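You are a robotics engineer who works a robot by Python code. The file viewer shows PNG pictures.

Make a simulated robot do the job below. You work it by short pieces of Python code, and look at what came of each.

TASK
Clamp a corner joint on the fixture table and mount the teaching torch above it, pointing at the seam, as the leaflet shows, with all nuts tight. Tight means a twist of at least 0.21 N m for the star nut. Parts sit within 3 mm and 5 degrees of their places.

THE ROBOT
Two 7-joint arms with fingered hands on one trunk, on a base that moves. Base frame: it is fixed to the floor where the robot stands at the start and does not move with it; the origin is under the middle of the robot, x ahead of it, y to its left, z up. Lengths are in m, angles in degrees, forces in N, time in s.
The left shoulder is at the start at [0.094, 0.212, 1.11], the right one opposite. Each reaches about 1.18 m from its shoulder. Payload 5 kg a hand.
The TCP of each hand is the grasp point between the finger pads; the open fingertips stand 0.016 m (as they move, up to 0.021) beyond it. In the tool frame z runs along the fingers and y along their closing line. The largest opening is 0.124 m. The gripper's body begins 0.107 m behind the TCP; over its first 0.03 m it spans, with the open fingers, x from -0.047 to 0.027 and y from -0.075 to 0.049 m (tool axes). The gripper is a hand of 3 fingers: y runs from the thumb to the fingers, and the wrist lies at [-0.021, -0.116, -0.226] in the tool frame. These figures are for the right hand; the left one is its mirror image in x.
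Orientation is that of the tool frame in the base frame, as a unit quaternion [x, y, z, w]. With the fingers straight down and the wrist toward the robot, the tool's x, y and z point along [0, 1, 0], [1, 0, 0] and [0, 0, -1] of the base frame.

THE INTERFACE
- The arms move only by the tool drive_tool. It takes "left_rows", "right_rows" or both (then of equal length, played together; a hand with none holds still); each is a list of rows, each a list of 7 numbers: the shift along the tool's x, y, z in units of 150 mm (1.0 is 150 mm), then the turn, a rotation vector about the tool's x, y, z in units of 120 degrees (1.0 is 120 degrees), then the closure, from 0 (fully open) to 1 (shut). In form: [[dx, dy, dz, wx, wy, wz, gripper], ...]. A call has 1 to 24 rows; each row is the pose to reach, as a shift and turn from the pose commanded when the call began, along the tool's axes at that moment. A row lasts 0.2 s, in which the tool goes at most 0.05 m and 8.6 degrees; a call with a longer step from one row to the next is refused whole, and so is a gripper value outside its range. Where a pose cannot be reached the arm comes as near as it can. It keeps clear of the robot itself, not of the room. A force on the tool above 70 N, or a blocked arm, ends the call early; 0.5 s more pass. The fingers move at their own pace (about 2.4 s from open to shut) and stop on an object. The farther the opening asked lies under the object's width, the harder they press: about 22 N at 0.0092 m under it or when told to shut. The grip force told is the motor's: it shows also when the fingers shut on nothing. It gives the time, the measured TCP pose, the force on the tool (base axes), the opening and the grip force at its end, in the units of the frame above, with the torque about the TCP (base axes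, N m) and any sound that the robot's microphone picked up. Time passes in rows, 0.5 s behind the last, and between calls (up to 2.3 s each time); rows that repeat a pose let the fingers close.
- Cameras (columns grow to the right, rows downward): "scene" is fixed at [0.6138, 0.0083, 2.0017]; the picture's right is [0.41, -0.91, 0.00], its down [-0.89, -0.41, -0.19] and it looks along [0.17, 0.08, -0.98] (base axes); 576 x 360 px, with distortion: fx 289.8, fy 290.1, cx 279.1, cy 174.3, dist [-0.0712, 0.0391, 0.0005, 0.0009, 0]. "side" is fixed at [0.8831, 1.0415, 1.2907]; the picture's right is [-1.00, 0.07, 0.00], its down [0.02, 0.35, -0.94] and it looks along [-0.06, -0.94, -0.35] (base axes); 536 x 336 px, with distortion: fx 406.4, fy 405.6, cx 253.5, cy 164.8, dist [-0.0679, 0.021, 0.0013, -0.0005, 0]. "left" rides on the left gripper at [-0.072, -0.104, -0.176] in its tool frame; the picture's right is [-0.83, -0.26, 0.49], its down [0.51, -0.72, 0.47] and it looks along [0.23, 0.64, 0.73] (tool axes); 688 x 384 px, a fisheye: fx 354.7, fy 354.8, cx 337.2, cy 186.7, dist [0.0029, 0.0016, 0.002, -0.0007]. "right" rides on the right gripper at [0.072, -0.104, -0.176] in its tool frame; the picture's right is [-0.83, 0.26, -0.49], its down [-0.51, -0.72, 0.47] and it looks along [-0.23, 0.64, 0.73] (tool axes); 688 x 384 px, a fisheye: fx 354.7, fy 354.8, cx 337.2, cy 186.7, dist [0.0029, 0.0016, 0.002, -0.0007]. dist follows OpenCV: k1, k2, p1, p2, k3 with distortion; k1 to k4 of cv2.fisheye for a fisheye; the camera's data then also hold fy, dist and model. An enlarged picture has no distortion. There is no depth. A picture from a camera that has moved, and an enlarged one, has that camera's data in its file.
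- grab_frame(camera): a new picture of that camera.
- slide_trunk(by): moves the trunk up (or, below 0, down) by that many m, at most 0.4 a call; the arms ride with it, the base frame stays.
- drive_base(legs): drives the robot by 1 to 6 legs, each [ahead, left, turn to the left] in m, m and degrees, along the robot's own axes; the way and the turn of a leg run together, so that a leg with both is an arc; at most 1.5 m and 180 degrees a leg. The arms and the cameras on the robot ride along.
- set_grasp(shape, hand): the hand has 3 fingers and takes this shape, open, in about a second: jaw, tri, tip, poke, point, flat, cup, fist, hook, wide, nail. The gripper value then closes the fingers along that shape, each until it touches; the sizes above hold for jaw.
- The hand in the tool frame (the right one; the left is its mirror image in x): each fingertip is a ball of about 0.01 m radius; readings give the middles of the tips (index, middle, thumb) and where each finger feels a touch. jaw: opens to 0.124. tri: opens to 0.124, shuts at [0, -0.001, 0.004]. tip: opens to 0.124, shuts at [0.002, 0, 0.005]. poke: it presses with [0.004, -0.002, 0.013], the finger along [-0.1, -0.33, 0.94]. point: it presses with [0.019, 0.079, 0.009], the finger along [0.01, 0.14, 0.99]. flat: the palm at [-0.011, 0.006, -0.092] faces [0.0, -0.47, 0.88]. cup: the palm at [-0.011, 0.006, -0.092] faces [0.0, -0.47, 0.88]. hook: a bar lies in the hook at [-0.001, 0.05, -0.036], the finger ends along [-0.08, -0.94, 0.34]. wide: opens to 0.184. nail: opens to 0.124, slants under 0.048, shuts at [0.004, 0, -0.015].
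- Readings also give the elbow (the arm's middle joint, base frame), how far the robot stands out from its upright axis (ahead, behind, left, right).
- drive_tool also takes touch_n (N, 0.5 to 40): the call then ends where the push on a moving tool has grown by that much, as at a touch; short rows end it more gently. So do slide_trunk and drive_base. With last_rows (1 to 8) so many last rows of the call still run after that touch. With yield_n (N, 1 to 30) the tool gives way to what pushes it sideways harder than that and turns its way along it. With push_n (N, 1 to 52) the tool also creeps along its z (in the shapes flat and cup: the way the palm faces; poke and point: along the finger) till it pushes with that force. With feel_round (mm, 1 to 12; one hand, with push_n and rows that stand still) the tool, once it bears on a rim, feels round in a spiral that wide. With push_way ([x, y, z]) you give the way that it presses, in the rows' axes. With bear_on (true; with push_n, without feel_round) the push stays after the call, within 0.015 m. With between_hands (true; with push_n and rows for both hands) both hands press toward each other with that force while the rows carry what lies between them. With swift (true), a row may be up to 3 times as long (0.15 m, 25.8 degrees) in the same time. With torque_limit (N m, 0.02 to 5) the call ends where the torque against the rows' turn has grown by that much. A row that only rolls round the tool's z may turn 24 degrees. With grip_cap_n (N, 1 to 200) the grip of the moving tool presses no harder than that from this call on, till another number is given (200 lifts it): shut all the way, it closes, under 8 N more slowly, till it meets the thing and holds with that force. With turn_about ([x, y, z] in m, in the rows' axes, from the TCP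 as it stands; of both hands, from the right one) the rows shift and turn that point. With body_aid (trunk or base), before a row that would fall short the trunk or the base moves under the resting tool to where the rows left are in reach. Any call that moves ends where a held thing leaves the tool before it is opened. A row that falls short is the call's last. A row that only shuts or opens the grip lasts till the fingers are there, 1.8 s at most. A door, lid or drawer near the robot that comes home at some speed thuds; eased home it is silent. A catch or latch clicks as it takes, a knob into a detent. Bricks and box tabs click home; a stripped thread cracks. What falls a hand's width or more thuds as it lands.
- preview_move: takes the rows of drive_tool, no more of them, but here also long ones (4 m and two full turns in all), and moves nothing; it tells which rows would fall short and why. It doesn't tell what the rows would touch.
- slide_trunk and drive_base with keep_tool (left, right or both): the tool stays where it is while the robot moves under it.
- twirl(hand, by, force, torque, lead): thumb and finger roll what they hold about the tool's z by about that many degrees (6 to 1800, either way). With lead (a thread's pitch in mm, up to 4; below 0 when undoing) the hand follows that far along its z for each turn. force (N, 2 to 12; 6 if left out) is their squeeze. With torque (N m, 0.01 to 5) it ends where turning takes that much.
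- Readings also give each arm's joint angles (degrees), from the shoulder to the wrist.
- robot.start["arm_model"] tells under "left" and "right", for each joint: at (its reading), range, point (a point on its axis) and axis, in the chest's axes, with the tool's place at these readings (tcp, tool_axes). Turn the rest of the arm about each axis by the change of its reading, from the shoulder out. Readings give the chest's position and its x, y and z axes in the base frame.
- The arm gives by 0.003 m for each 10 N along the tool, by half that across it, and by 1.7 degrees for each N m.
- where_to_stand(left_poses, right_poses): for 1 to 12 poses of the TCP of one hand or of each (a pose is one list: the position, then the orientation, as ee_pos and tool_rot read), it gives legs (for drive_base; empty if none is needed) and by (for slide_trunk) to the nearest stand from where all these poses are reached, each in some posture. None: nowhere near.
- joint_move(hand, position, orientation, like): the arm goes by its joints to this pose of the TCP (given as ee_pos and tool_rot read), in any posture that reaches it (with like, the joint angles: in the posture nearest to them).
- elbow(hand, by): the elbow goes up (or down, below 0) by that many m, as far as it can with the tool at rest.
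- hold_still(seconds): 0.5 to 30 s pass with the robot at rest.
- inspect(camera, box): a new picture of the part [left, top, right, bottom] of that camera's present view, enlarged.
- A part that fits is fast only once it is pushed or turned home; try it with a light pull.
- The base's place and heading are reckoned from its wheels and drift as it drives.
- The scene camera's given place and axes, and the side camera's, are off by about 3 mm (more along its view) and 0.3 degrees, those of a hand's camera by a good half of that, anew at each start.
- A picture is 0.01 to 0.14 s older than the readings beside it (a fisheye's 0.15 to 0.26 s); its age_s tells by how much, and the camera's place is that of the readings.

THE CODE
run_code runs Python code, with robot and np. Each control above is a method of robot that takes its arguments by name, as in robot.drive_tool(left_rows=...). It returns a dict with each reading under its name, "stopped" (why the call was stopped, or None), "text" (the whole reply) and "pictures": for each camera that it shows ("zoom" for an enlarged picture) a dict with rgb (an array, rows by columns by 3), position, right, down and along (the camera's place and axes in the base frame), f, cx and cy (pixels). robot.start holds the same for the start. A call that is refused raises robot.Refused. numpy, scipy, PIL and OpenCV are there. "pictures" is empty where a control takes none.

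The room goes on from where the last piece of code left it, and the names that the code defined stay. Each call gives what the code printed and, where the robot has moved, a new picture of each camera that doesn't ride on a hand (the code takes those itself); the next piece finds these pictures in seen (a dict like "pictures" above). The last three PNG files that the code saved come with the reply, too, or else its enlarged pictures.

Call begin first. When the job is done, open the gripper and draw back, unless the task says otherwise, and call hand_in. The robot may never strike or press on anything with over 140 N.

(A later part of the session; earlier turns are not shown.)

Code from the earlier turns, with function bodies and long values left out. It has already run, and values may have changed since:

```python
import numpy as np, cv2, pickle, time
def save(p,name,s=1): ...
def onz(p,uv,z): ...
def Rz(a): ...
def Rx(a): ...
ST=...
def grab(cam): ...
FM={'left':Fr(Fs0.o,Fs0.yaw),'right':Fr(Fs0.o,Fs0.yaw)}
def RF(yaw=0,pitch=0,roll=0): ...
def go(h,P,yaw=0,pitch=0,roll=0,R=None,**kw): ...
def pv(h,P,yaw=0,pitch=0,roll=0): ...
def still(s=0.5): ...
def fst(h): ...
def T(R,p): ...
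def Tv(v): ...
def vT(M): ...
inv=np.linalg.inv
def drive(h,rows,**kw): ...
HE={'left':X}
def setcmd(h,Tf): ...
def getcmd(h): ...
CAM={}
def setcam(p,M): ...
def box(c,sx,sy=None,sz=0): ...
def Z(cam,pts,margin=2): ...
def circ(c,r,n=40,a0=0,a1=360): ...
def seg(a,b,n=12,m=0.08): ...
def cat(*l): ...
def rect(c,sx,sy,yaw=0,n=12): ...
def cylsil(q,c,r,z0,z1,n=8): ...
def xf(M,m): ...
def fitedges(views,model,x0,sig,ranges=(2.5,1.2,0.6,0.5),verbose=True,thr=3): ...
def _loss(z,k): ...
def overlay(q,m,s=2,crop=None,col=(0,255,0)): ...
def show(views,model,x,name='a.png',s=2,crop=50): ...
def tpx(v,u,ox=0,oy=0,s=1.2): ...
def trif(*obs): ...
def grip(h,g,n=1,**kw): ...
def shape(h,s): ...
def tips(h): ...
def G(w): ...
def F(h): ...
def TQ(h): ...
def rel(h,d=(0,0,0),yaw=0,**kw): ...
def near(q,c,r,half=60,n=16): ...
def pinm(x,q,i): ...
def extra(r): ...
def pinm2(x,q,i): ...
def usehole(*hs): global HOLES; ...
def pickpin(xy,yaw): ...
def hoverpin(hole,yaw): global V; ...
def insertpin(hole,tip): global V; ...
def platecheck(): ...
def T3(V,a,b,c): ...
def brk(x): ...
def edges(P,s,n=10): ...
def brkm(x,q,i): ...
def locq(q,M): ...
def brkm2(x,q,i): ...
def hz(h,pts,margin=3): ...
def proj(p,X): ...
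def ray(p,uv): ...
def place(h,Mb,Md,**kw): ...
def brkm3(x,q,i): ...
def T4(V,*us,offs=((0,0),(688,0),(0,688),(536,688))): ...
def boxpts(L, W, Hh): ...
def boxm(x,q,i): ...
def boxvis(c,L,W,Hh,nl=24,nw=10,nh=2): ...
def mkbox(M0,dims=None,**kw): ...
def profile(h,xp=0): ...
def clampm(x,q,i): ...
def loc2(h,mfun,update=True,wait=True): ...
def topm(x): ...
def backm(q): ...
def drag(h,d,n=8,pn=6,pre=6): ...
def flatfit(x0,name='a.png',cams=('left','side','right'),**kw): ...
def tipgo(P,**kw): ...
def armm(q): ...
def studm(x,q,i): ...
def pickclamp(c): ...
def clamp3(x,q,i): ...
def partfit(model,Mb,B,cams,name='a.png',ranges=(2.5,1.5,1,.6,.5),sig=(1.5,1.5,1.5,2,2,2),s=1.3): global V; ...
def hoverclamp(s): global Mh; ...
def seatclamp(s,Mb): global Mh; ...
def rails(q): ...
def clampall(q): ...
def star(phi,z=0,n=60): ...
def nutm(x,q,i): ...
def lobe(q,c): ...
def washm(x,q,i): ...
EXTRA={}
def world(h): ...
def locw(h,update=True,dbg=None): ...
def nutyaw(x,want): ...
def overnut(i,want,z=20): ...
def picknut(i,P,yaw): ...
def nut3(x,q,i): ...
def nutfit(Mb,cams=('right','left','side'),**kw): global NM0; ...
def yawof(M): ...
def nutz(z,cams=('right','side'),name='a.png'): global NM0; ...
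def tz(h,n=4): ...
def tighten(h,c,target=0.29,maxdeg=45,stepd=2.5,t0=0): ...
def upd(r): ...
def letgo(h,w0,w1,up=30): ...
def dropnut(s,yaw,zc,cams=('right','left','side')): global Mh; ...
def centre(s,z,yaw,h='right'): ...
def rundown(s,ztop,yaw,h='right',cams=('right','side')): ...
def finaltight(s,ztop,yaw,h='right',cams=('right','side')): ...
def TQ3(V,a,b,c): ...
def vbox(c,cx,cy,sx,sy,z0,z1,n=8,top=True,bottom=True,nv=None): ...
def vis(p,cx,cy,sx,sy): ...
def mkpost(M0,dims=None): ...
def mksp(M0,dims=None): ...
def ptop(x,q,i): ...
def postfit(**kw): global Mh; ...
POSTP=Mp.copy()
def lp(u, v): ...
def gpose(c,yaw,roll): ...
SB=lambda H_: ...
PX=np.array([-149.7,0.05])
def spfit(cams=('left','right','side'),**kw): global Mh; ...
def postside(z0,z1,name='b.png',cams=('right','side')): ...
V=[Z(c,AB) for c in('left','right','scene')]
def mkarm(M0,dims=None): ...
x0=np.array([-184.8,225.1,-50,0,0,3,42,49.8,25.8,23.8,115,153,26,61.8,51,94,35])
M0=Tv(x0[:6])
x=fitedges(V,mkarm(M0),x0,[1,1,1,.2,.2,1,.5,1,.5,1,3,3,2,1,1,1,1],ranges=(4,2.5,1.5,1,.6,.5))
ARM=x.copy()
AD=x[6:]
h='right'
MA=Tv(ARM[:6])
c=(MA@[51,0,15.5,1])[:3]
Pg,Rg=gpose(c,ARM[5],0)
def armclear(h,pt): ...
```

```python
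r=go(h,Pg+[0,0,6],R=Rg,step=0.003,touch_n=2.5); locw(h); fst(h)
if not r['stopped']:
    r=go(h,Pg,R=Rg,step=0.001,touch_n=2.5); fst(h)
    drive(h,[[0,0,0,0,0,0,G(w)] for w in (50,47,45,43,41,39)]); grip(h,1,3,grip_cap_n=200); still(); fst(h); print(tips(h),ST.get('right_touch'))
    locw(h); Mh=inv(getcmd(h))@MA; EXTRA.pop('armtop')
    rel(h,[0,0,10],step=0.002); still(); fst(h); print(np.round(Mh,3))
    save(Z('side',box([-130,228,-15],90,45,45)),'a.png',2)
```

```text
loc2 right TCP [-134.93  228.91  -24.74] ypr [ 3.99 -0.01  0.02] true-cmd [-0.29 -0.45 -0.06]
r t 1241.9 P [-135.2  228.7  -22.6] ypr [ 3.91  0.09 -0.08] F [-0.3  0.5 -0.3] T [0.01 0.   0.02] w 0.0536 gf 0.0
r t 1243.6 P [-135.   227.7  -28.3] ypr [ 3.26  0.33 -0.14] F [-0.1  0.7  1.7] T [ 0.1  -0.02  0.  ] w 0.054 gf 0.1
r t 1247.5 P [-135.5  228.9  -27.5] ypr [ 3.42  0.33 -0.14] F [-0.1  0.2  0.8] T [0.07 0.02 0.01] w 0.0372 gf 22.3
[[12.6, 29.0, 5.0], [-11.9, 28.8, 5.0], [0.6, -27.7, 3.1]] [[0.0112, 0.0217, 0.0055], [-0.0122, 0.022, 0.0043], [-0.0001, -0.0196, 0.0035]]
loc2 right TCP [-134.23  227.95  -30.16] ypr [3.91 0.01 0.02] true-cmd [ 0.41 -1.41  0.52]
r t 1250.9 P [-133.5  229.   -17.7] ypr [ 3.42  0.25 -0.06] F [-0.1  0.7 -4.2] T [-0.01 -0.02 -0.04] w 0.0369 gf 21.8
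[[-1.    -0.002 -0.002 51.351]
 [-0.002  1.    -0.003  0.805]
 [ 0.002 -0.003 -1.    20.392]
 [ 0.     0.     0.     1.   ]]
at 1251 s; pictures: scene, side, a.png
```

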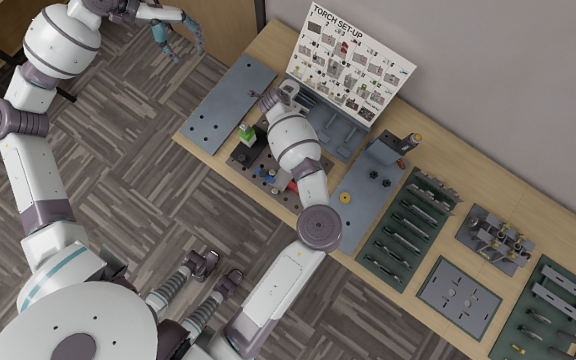

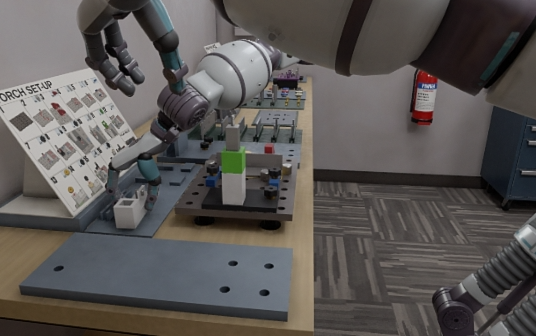

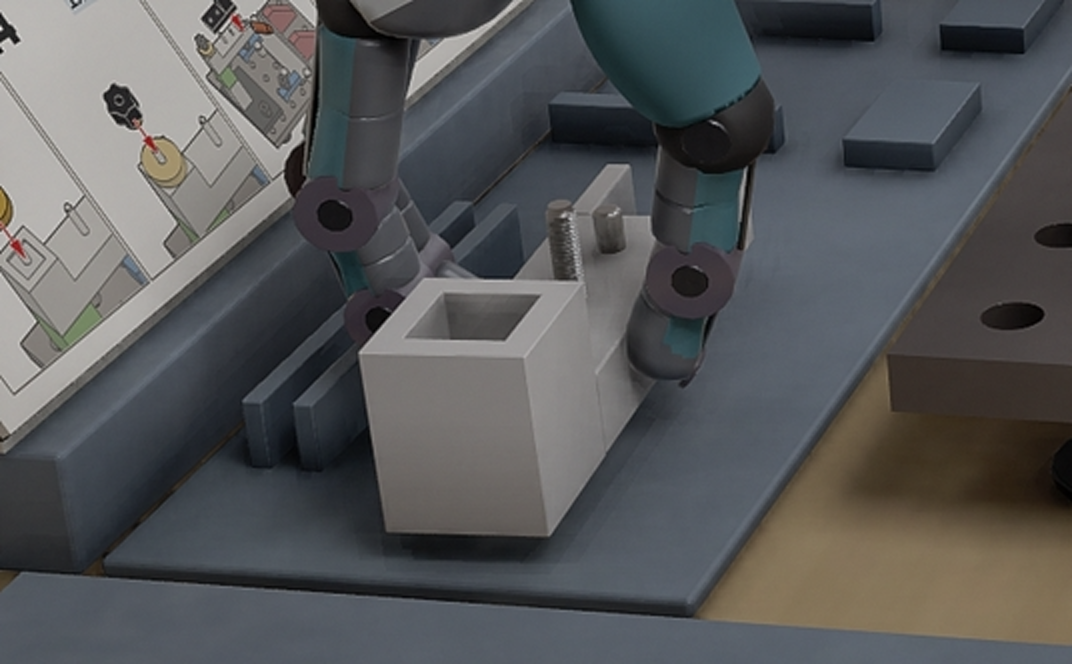

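```python
rel(h,[0,-3,30],step=0.005)
Mb=getcmd(h)@Mh
place(h,Mb,T(Mb[:3,:3],[Mb[0,3],Mb[1,3]-10,215]),step=0.018)
Mb=getcmd(h)@Mh
place(h,Mb,T(np.eye(3),[PX[0],PX[1],210]),step=0.015); still(); fst(h)
ABX=np.array([[x,y,z] for x in(-25,155) for y in(-25,25) for z in(-3,55)])
def armfit(cams=('right','left','side'),**kw):
    global Mh
    locw('right'); locw('left')
    Mb=CAM['right'][2]@Mh
    kw.setdefault('ranges',(2.5,1.5,1,.6,.5))
    Mb=partfit(mkarm(Mb,AD),Mb,ABX,cams,s=1.3,sig=(2,2,2,2,2,2),**kw)
    Mh=inv(CAM['right'][2])@Mb; return Mb
Mb=armfit(); save(overlay(CAM['right'][1],world('right')(CAM['right'][1]),2),'b.png')
```

```text
r t 1259.9 P [-101.7    0.1  232.5] ypr [ 0.   -0.36 -0.44] F [ 0.2 -0.3 -3.6] T [-0.01 -0.    0.03] w 0.0366 gf 21.8
loc2 right TCP [-99.66  -0.71 231.4 ] ypr [-0.01 -0.08 -0.08] true-cmd [-1.26 -0.14  0.88]
loc2 left TCP [-401.15   59.62  301.6 ] ypr [-19.69   0.15 -30.04] true-cmd [-0.55 -0.12  0.16]
fit [-150.77    0.38  208.84   -1.33   -0.8    -0.28] sd [0.04 0.04 0.05 0.05 0.03 0.02] inl ['0.41', '0.52', '0.37']
at 1261 s; pictures: scene, side, a.png, b.png
```

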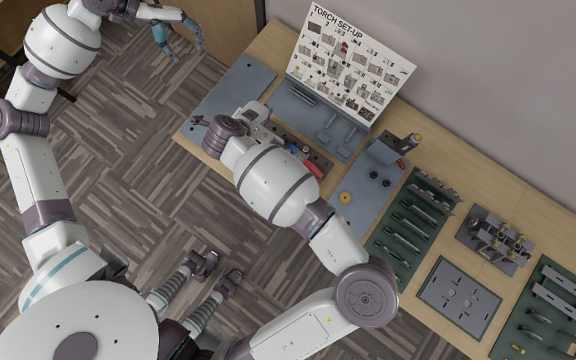

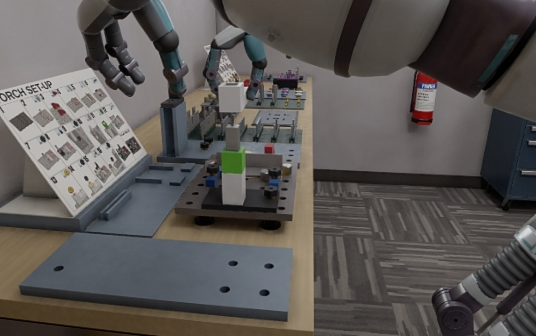

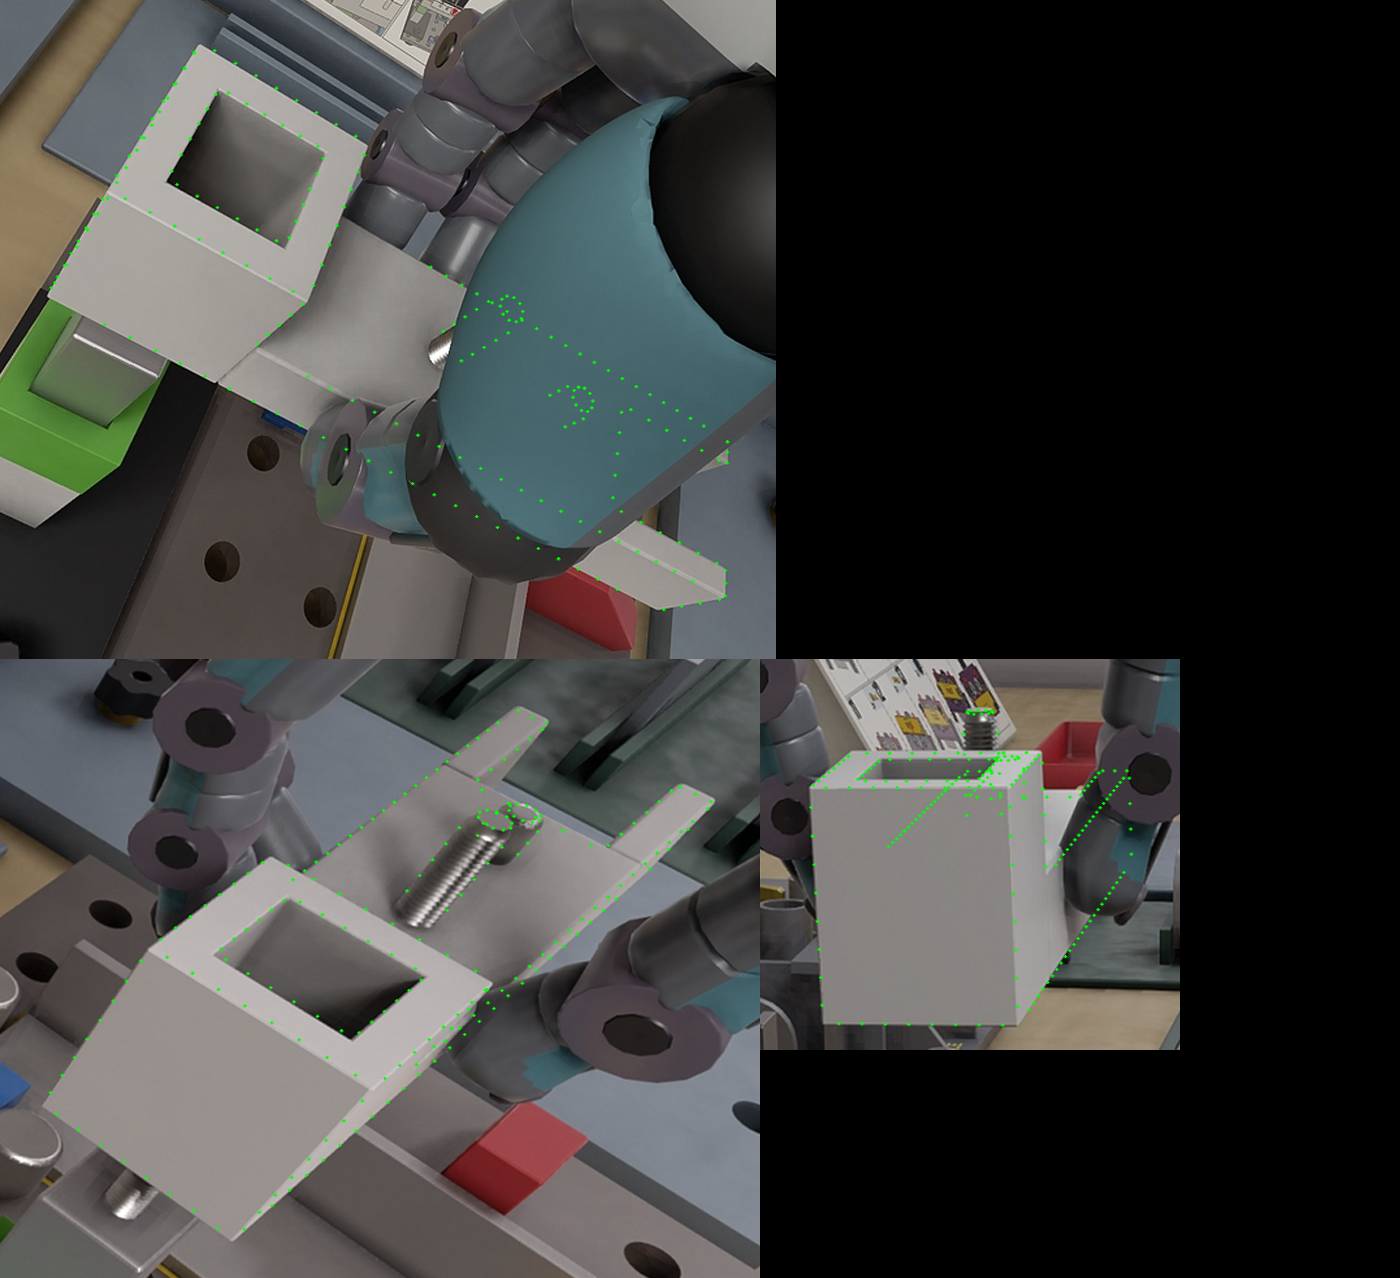

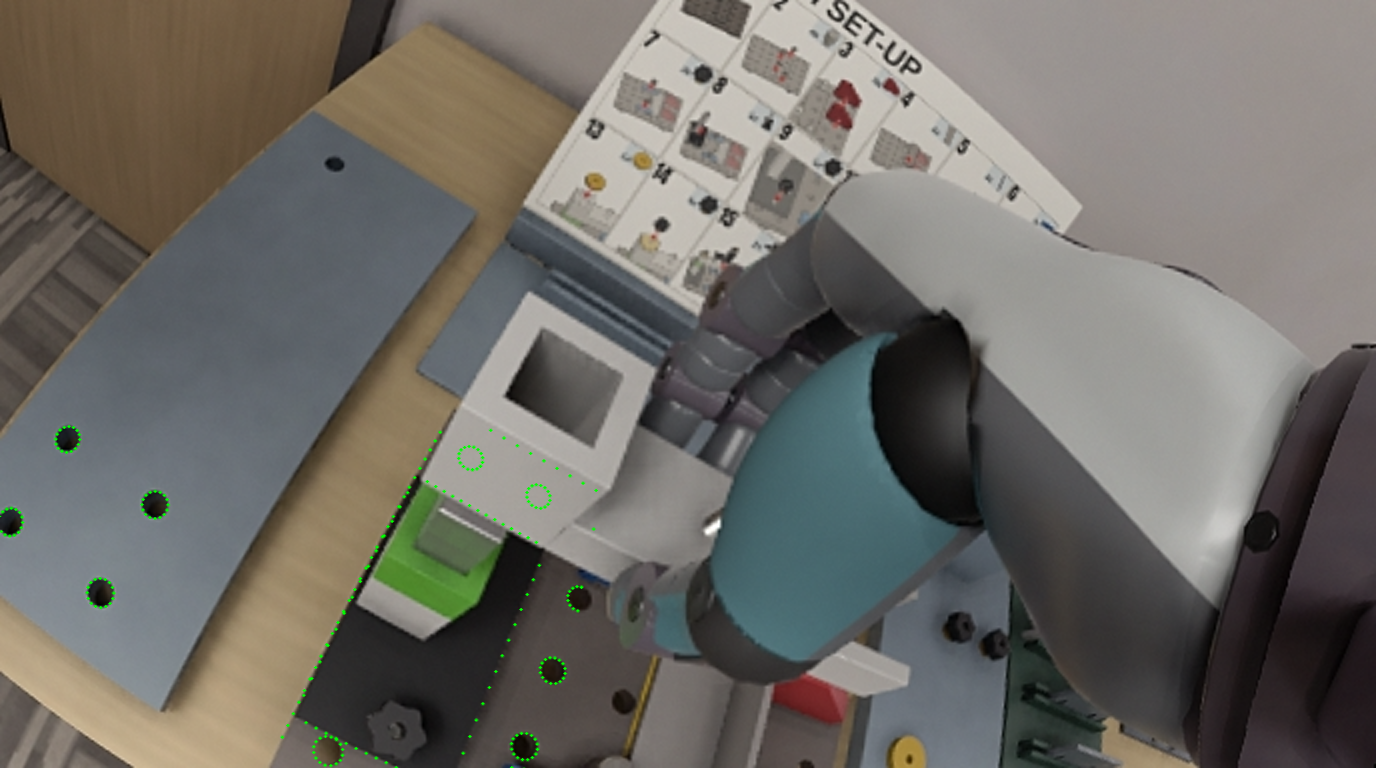

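```python
place(h,Mb,T(np.eye(3),[PX[0],PX[1],184]),step=0.003,astep=0.5,touch_n=2.5); still(); fst(h)
def postm(q,z0=130,z1=172,green=True):
    c=locq(q,POSTP)['position']; M=T(np.eye(3),[PX[0],PX[1],0])
    L=[vbox(vis(c,0,0,24,24),0,0,24.3,24.3,z0,z1,5,top=False,bottom=False,nv=14)]
    return xf(M,cat(*L))
def relfit(model,Mb,ref,B,cams,name='a.png',ranges=(2,1.5,1,.6,.5),sig=(2,2,2,2,2,2),s=1.3,sd=0.6):
    """part pose against a reference of known place; each camera may shift a little"""
    global V
    V=[Z(c,B) for c in cams]
    def m(x,q,i): return xf(T(np.eye(3),x[6+3*i:9+3*i]),cat(model(x[:6],q,i),ref(q)))
    x=fitedges(V,m,np.r_[vT(Mb),np.zeros(3*len(cams))],np.r_[sig,[sd]*3*len(cams)],ranges=ranges); show(V,m,x,name,s=s); return Tv(x[:6])
def armfit2(**kw):
    global Mh
    locw('right'); locw('left'); Mb=CAM['right'][2]@Mh
    Mb=relfit(mkarm(Mb,AD),Mb,postm,np.vstack([xf(Mb,(ABX,ABX))[0],box([-150,0,130],22,22,5)]),('right','left','side'),**kw)
    Mh=inv(CAM['right'][2])@Mb; return Mb
Mb=armfit2()
```

```text
r t 1263.8 P [-98.9  -1.3 207.2] ypr [-0.    1.1   0.43] F [-0.5  0.1 -4.1] T [-0.02 -0.    0.  ] w 0.0357 gf 22.0
loc2 right TCP [-98.62  -1.57 205.57] ypr [-0.03  1.18  0.76] true-cmd [-0.34 -0.27 -0.25]
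loc2 left TCP [-401.63   58.82  301.96] ypr [-19.66   0.25 -30.05] true-cmd [-0.48 -0.8   0.36]
fit [-150.42   -0.51  184.59    0.88   -0.07   -0.38    0.43   -0.05   -0.54   -1.51   -0.61    0.69   -0.47    0.12   -0.07] sd [0.09 0.06 0.35 0.05 0.04 0.02 0.08 0.11 0.36 0.22 0.05 0.37 0.49 0.1  0.36] inl ['0.50', '0.61', '0.59']
at 1265 s; pictures: scene, side, a.png
```

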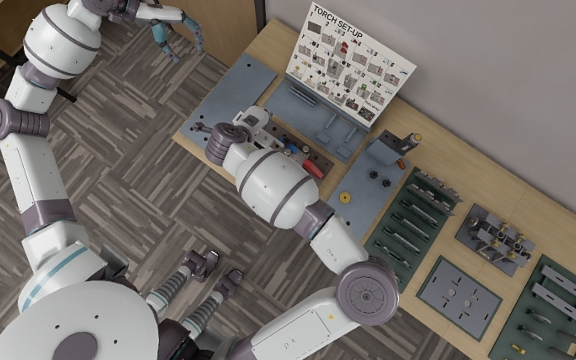

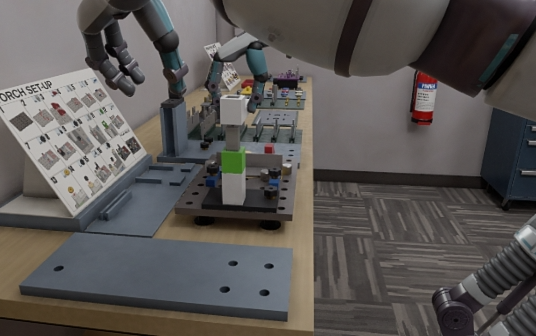

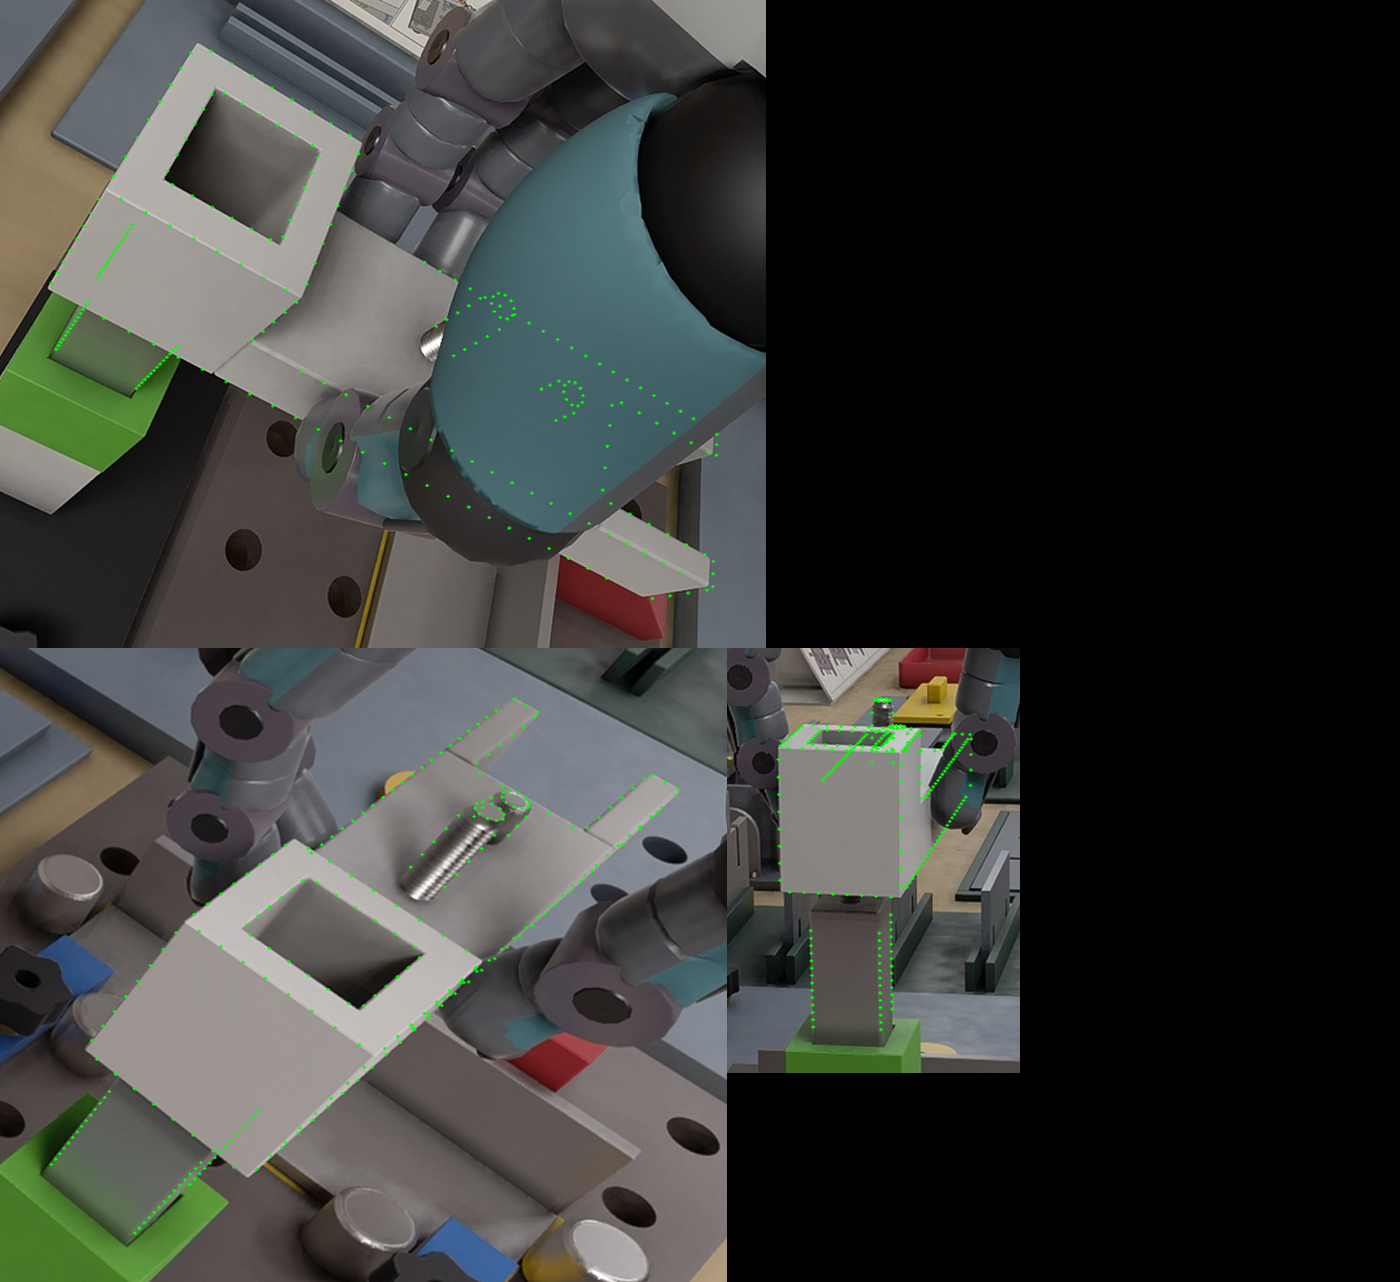

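```python
place(h,Mb,T(np.eye(3),[PX[0],PX[1],180]),step=0.001,astep=0.3,touch_n=2.5); still(); fst(h)
setcmd('left',T(RF(-19.72,0.21,-30.08),[-400.61,59.74,301.45]))
def armfit2(**kw):
    global Mh
    locw('right'); Mb=CAM['right'][2]@Mh
    Mb=relfit(mkarm(Mb,AD),Mb,postm,np.vstack([xf(Mb,(ABX,ABX))[0],box([-150,0,130],22,22,5)]),('right','left','side'),**kw)
    Mh=inv(CAM['right'][2])@Mb; return Mb
p_=CAM['left'][0]; Tt=getcmd('left'); CAM['left']=(p_,setcam(p_,Tt@HE['left']),Tt)
Mb=armfit2()
```

```text
r t 1266.7 P [-99.9   0.1 202.6] ypr [0.41 0.35 0.6 ] F [ 0.9 -1.1 -3.4] T [-0.01 -0.02  0.01] w 0.0357 gf 22.0
loc2 right TCP [-98.4    0.11 200.92] ypr [0.39 0.38 0.87] true-cmd [-0.53  0.46 -0.  ]
fit [-150.3     0.4   180.1     0.11    0.06    0.05    0.46    0.06   -0.61   -0.52   -0.06    0.52   -0.44    0.13    0.1 ] sd [0.09 0.05 0.35 0.04 0.04 0.02 0.08 0.1  0.36 0.22 0.04 0.37 0.49 0.1  0.36] inl ['0.50', '0.62', '0.59']
at 1267 s; pictures: scene, side, a.png
```

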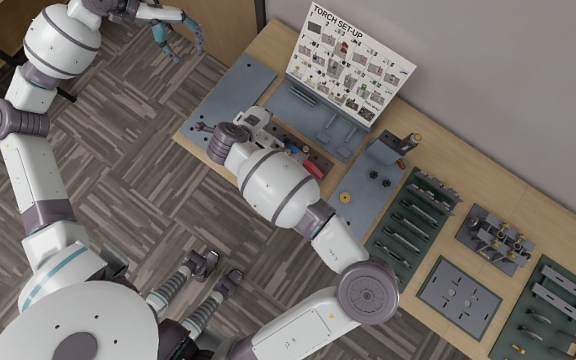

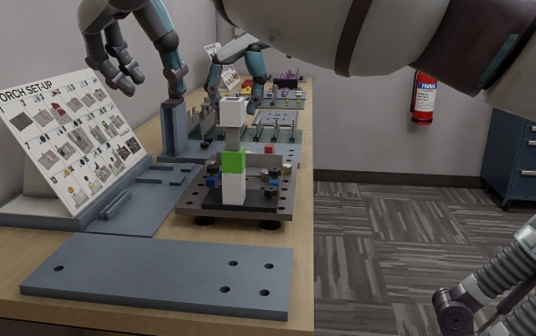

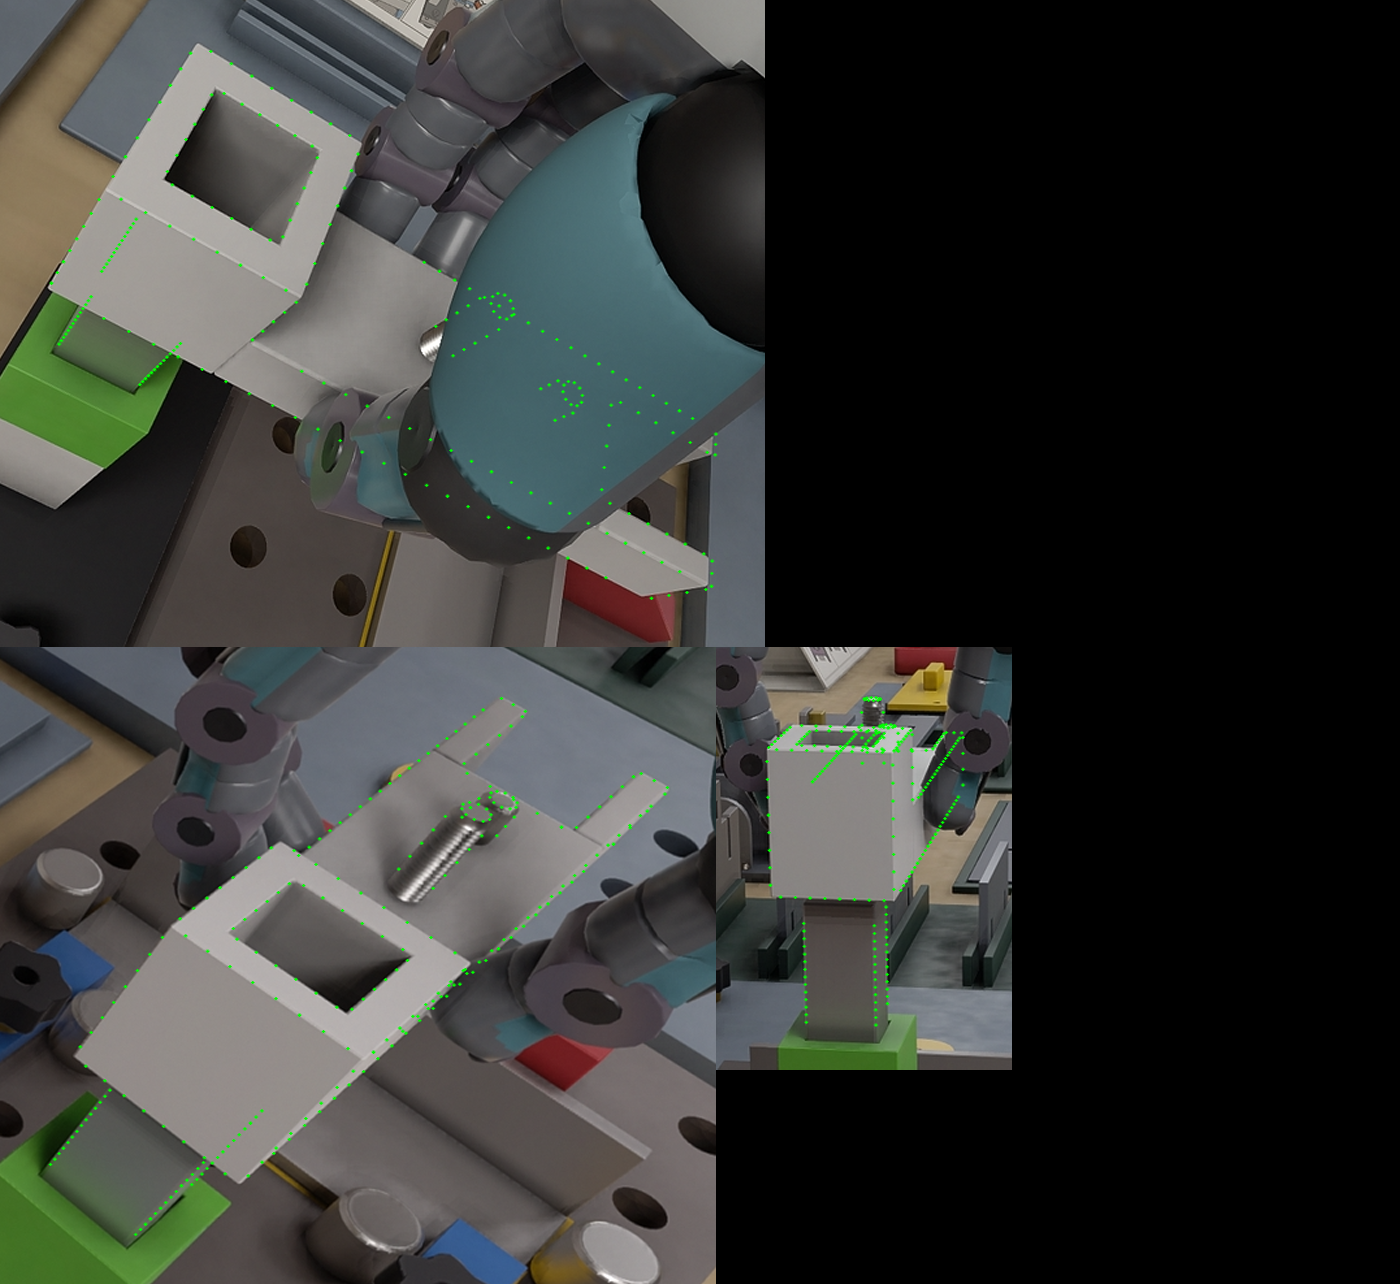

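```python
rel(h,[0.4,-0.3,-1],step=0.001)
r=rel(h,[0,0,-14],step=0.0007,touch_n=2.5); still(); fst(h)
if not r['stopped']:
    r=rel(h,[0,0,-30],step=0.0015,touch_n=3); still(); fst(h)
    if not r['stopped']:
        r=rel(h,[0,0,-12],step=0.0008,touch_n=4); still(); fst(h)
locw('right'); Mb=CAM['right'][2]@Mh
Mb=partfit(mkarm(Mb,AD),Mb,ABX,('right','left','side'),s=1.3,sig=(2,2,2,2,2,2))
```

```text
r t 1272.8 P [-98.    2.  187.7] ypr [0.41 0.35 0.6 ] F [-0.1 -0.5 -5. ] T [-0.02  0.01  0.  ] w 0.0344 gf 22.2
STOP stopped in row 20 (right hand): the force on the tool changed by as much as was asked; the commanded pose now lies on the row's line, as far along as the tool got
r t 1277.8 P [-98.4   0.  160.5] ypr [0.41 0.35 0.6 ] F [ 0.   0.5 -4.5] T [-0.01  0.02 -0.01] w 0.0344 gf 21.6
loc2 right TCP [-98.52  -0.1  161.55] ypr [0.43 0.43 0.58] true-cmd [-0.12 -0.13  1.1 ]
fit [-149.48    0.07  139.61    0.57   -0.01    0.39] sd [0.04 0.03 0.04 0.05 0.03 0.02] inl ['0.52', '0.69', '0.23']
at 1278 s; pictures: scene, side, a.png
```

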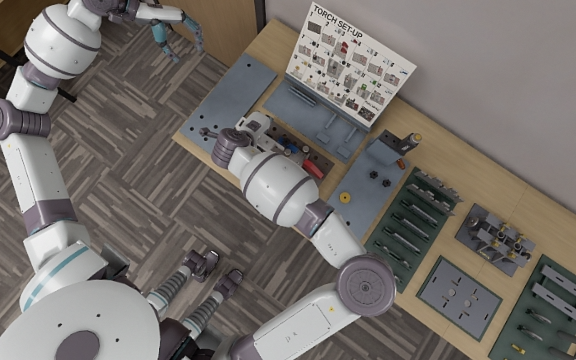

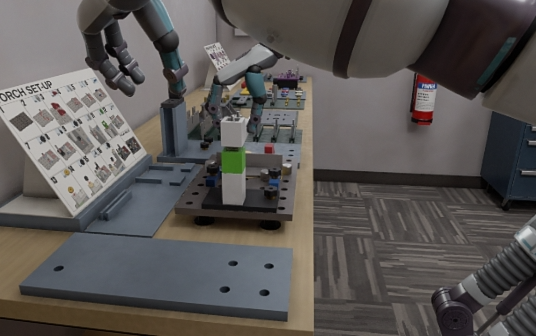

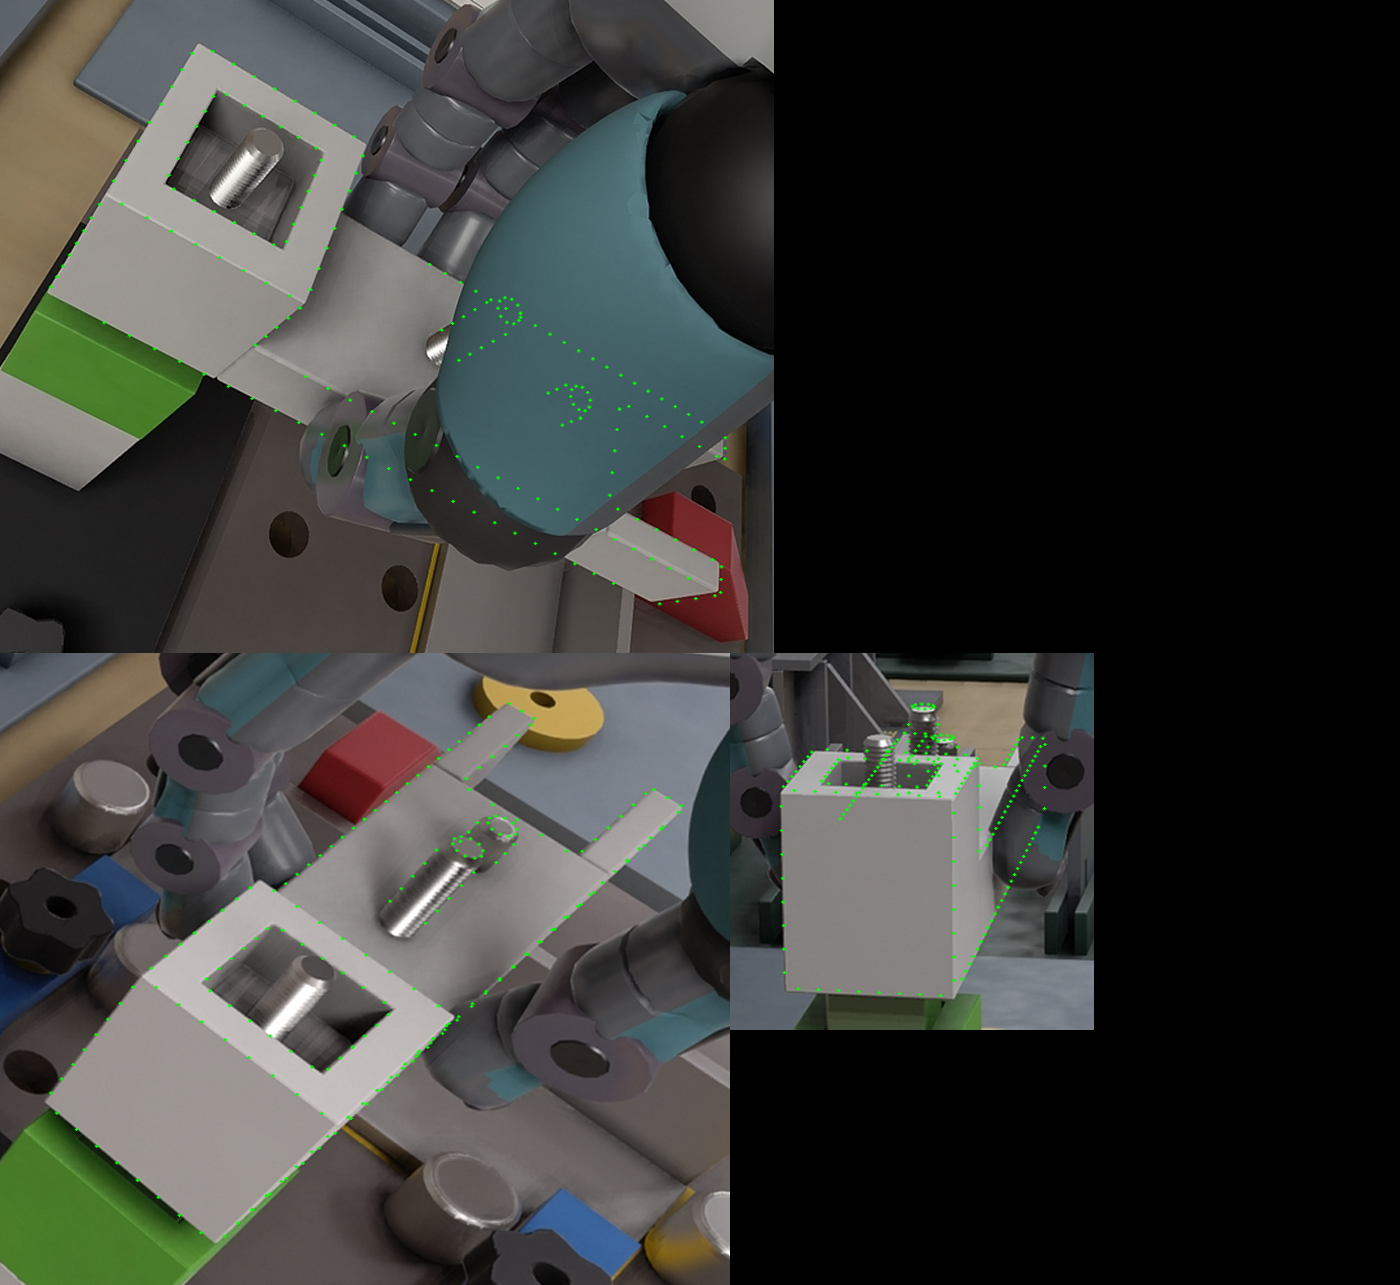

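```python
Mh=inv(CAM['right'][2])@Mb
c=T(np.eye(3),[-149.6,0,160]); Tn=c@T(Rx(-0.45)@Rz(-0.3),[0,0,-0.5])@inv(c)@getcmd(h)
go(h,Tn[:3,3],R=Tn[:3,:3],step=0.001,astep=0.3); still(); fst(h)
r=rel(h,[0,0,-16],step=0.0007,touch_n=4); still(); fst(h)
locw('right'); Mb=CAM['right'][2]@Mh
Mb=partfit(mkarm(Mb,AD),Mb,ABX,('right','left','side'),s=1.3,sig=(2,2,2,2,2,2))
```

```text
r t 1279.4 P [-98.5  -0.6 161.1] ypr [-0.16  0.06  0.25] F [-1.7  0.6 -2.7] T [-0.01  0.03  0.03] w 0.0344 gf 21.8
STOP stopped in row 22 (right hand): the force on the tool changed by as much as was asked; the commanded pose now lies on the row's line, as far along as the tool got
r t 1284.8 P [-98.7  -0.2 148.3] ypr [-0.16  0.15  0.18] F [-0.4 -0.7 -1.2] T [0.05 0.03 0.02] w 0.0365 gf 22.2
loc2 right TCP [-98.98  -0.52 150.06] ypr [0.05 0.22 0.18] true-cmd [-0.42 -0.31  1.72]
fit [-149.98    0.04  127.67   -0.43    0.44    0.03] sd [0.04 0.04 0.04 0.05 0.03 0.02] inl ['0.26', '0.59', '0.50']
at 1285 s; pictures: scene, side, a.png
```

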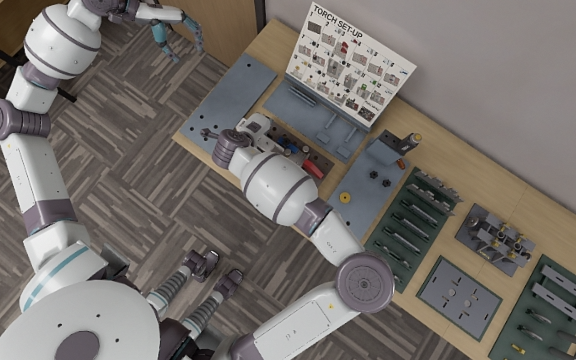

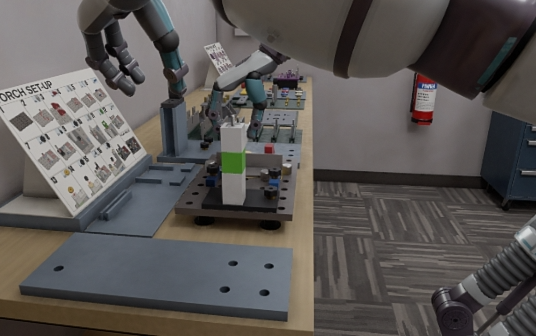

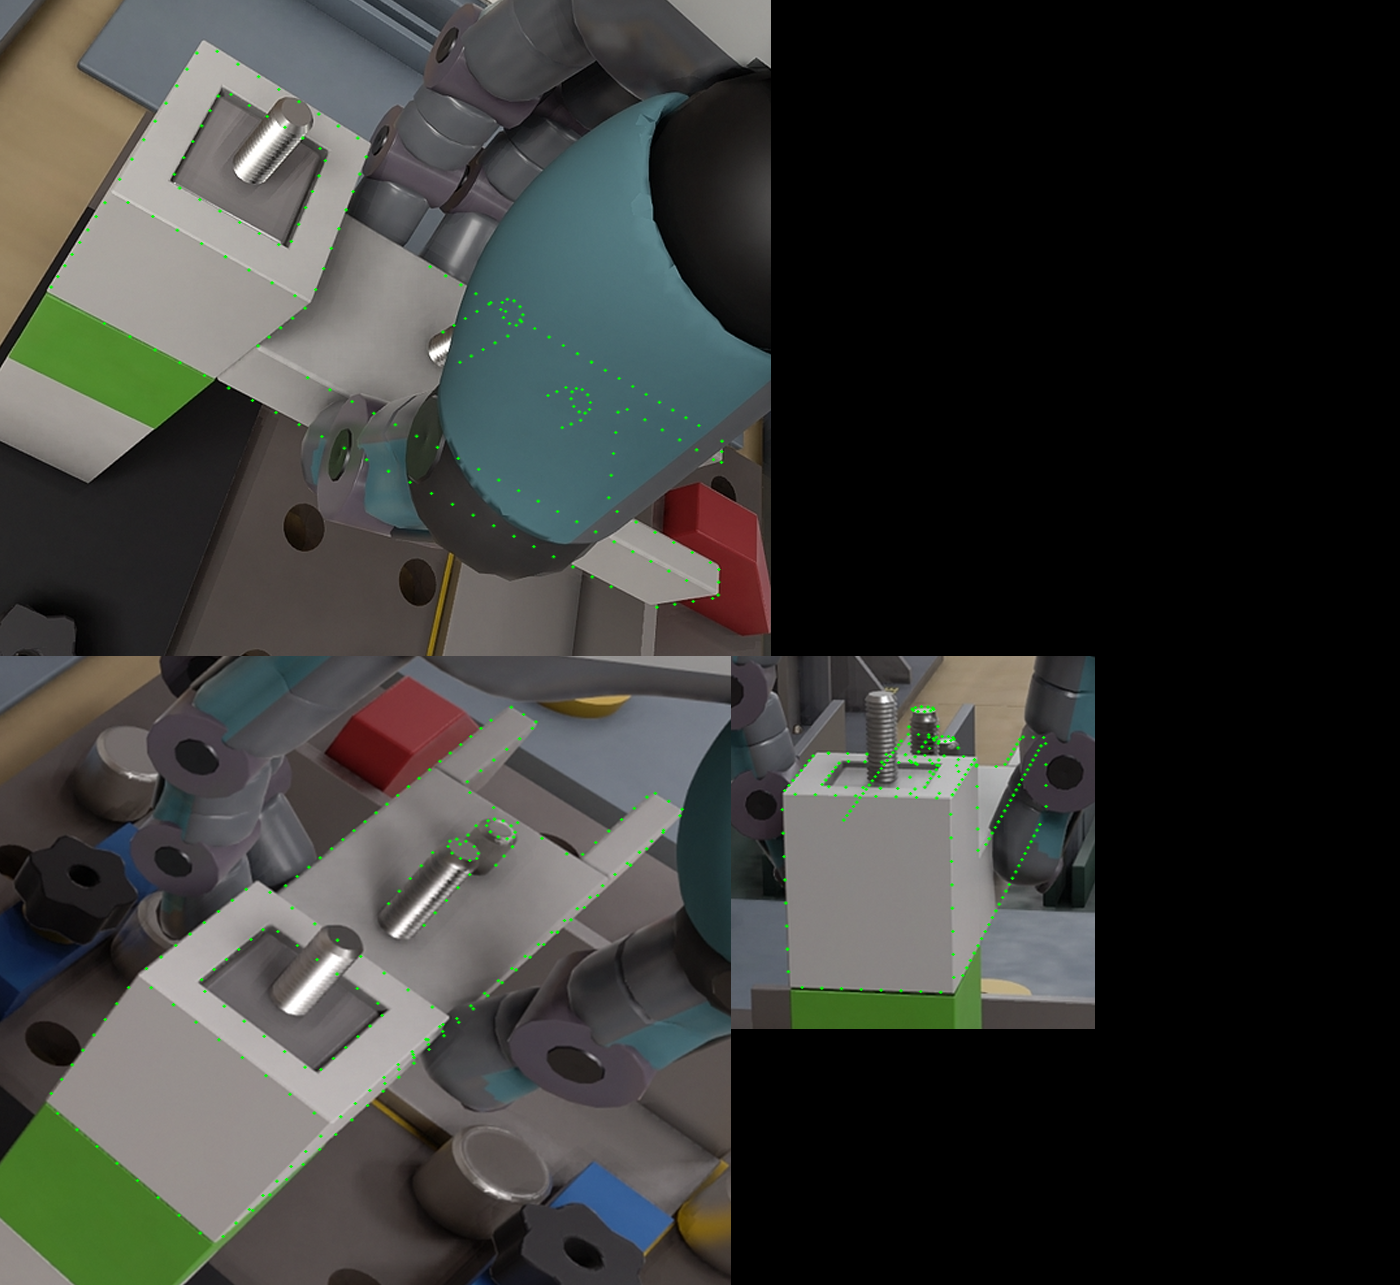

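```python
rel(h,[0,0,-0.6],step=0.0006)
drive(h,[[0,0,0,0,0,0,G(w)] for w in (30,34,37,40,43,46,50,54)]); still(); fst(h)
r=rel(h,[3,0,25],step=0.004,touch_n=3); r=rel(h,[10,0,60],step=0.012); 
go(h,[60,-40,290],15,step=0.02); fst(h)
locw('right',dbg='b.png'); locw('left')
Mb=partfit(mkarm(Mb,AD),Mb,ABX,('right','left','side'),s=1.3,sig=(2,2,2,2,2,2)); ARMP=Mb.copy()
```

```text
r t 1288.2 P [-98.7  -0.5 147.2] ypr [-0.16  0.06  0.25] F [-0.8 -0.3 -0.5] T [-0.02  0.05 -0.01] w 0.0534 gf 0.1
r t 1294.7 P [ 63.1 -39.2 289.2] ypr [15.1  -0.15  0.33] F [ 0.4  0.2 -0.1] T [-0.01 -0.    0.01] w 0.0535 gf 0.0
loc2 right TCP [ 61.96 -39.28 288.3 ] ypr [15.04 -0.16  0.28] true-cmd [ 1.96  0.72 -1.7 ]
loc2 left TCP [-401.63   59.19  301.85] ypr [-19.7    0.21 -30.07] true-cmd [-1.02 -0.55  0.4 ]
fit [-149.71    0.07  127.57   -0.12    0.47    0.06] sd [0.03 0.06 0.03 0.07 0.03 0.02] inl ['0.78', '0.64', '0.70']
at 1296 s; pictures: scene, side, b.png, a.png
```

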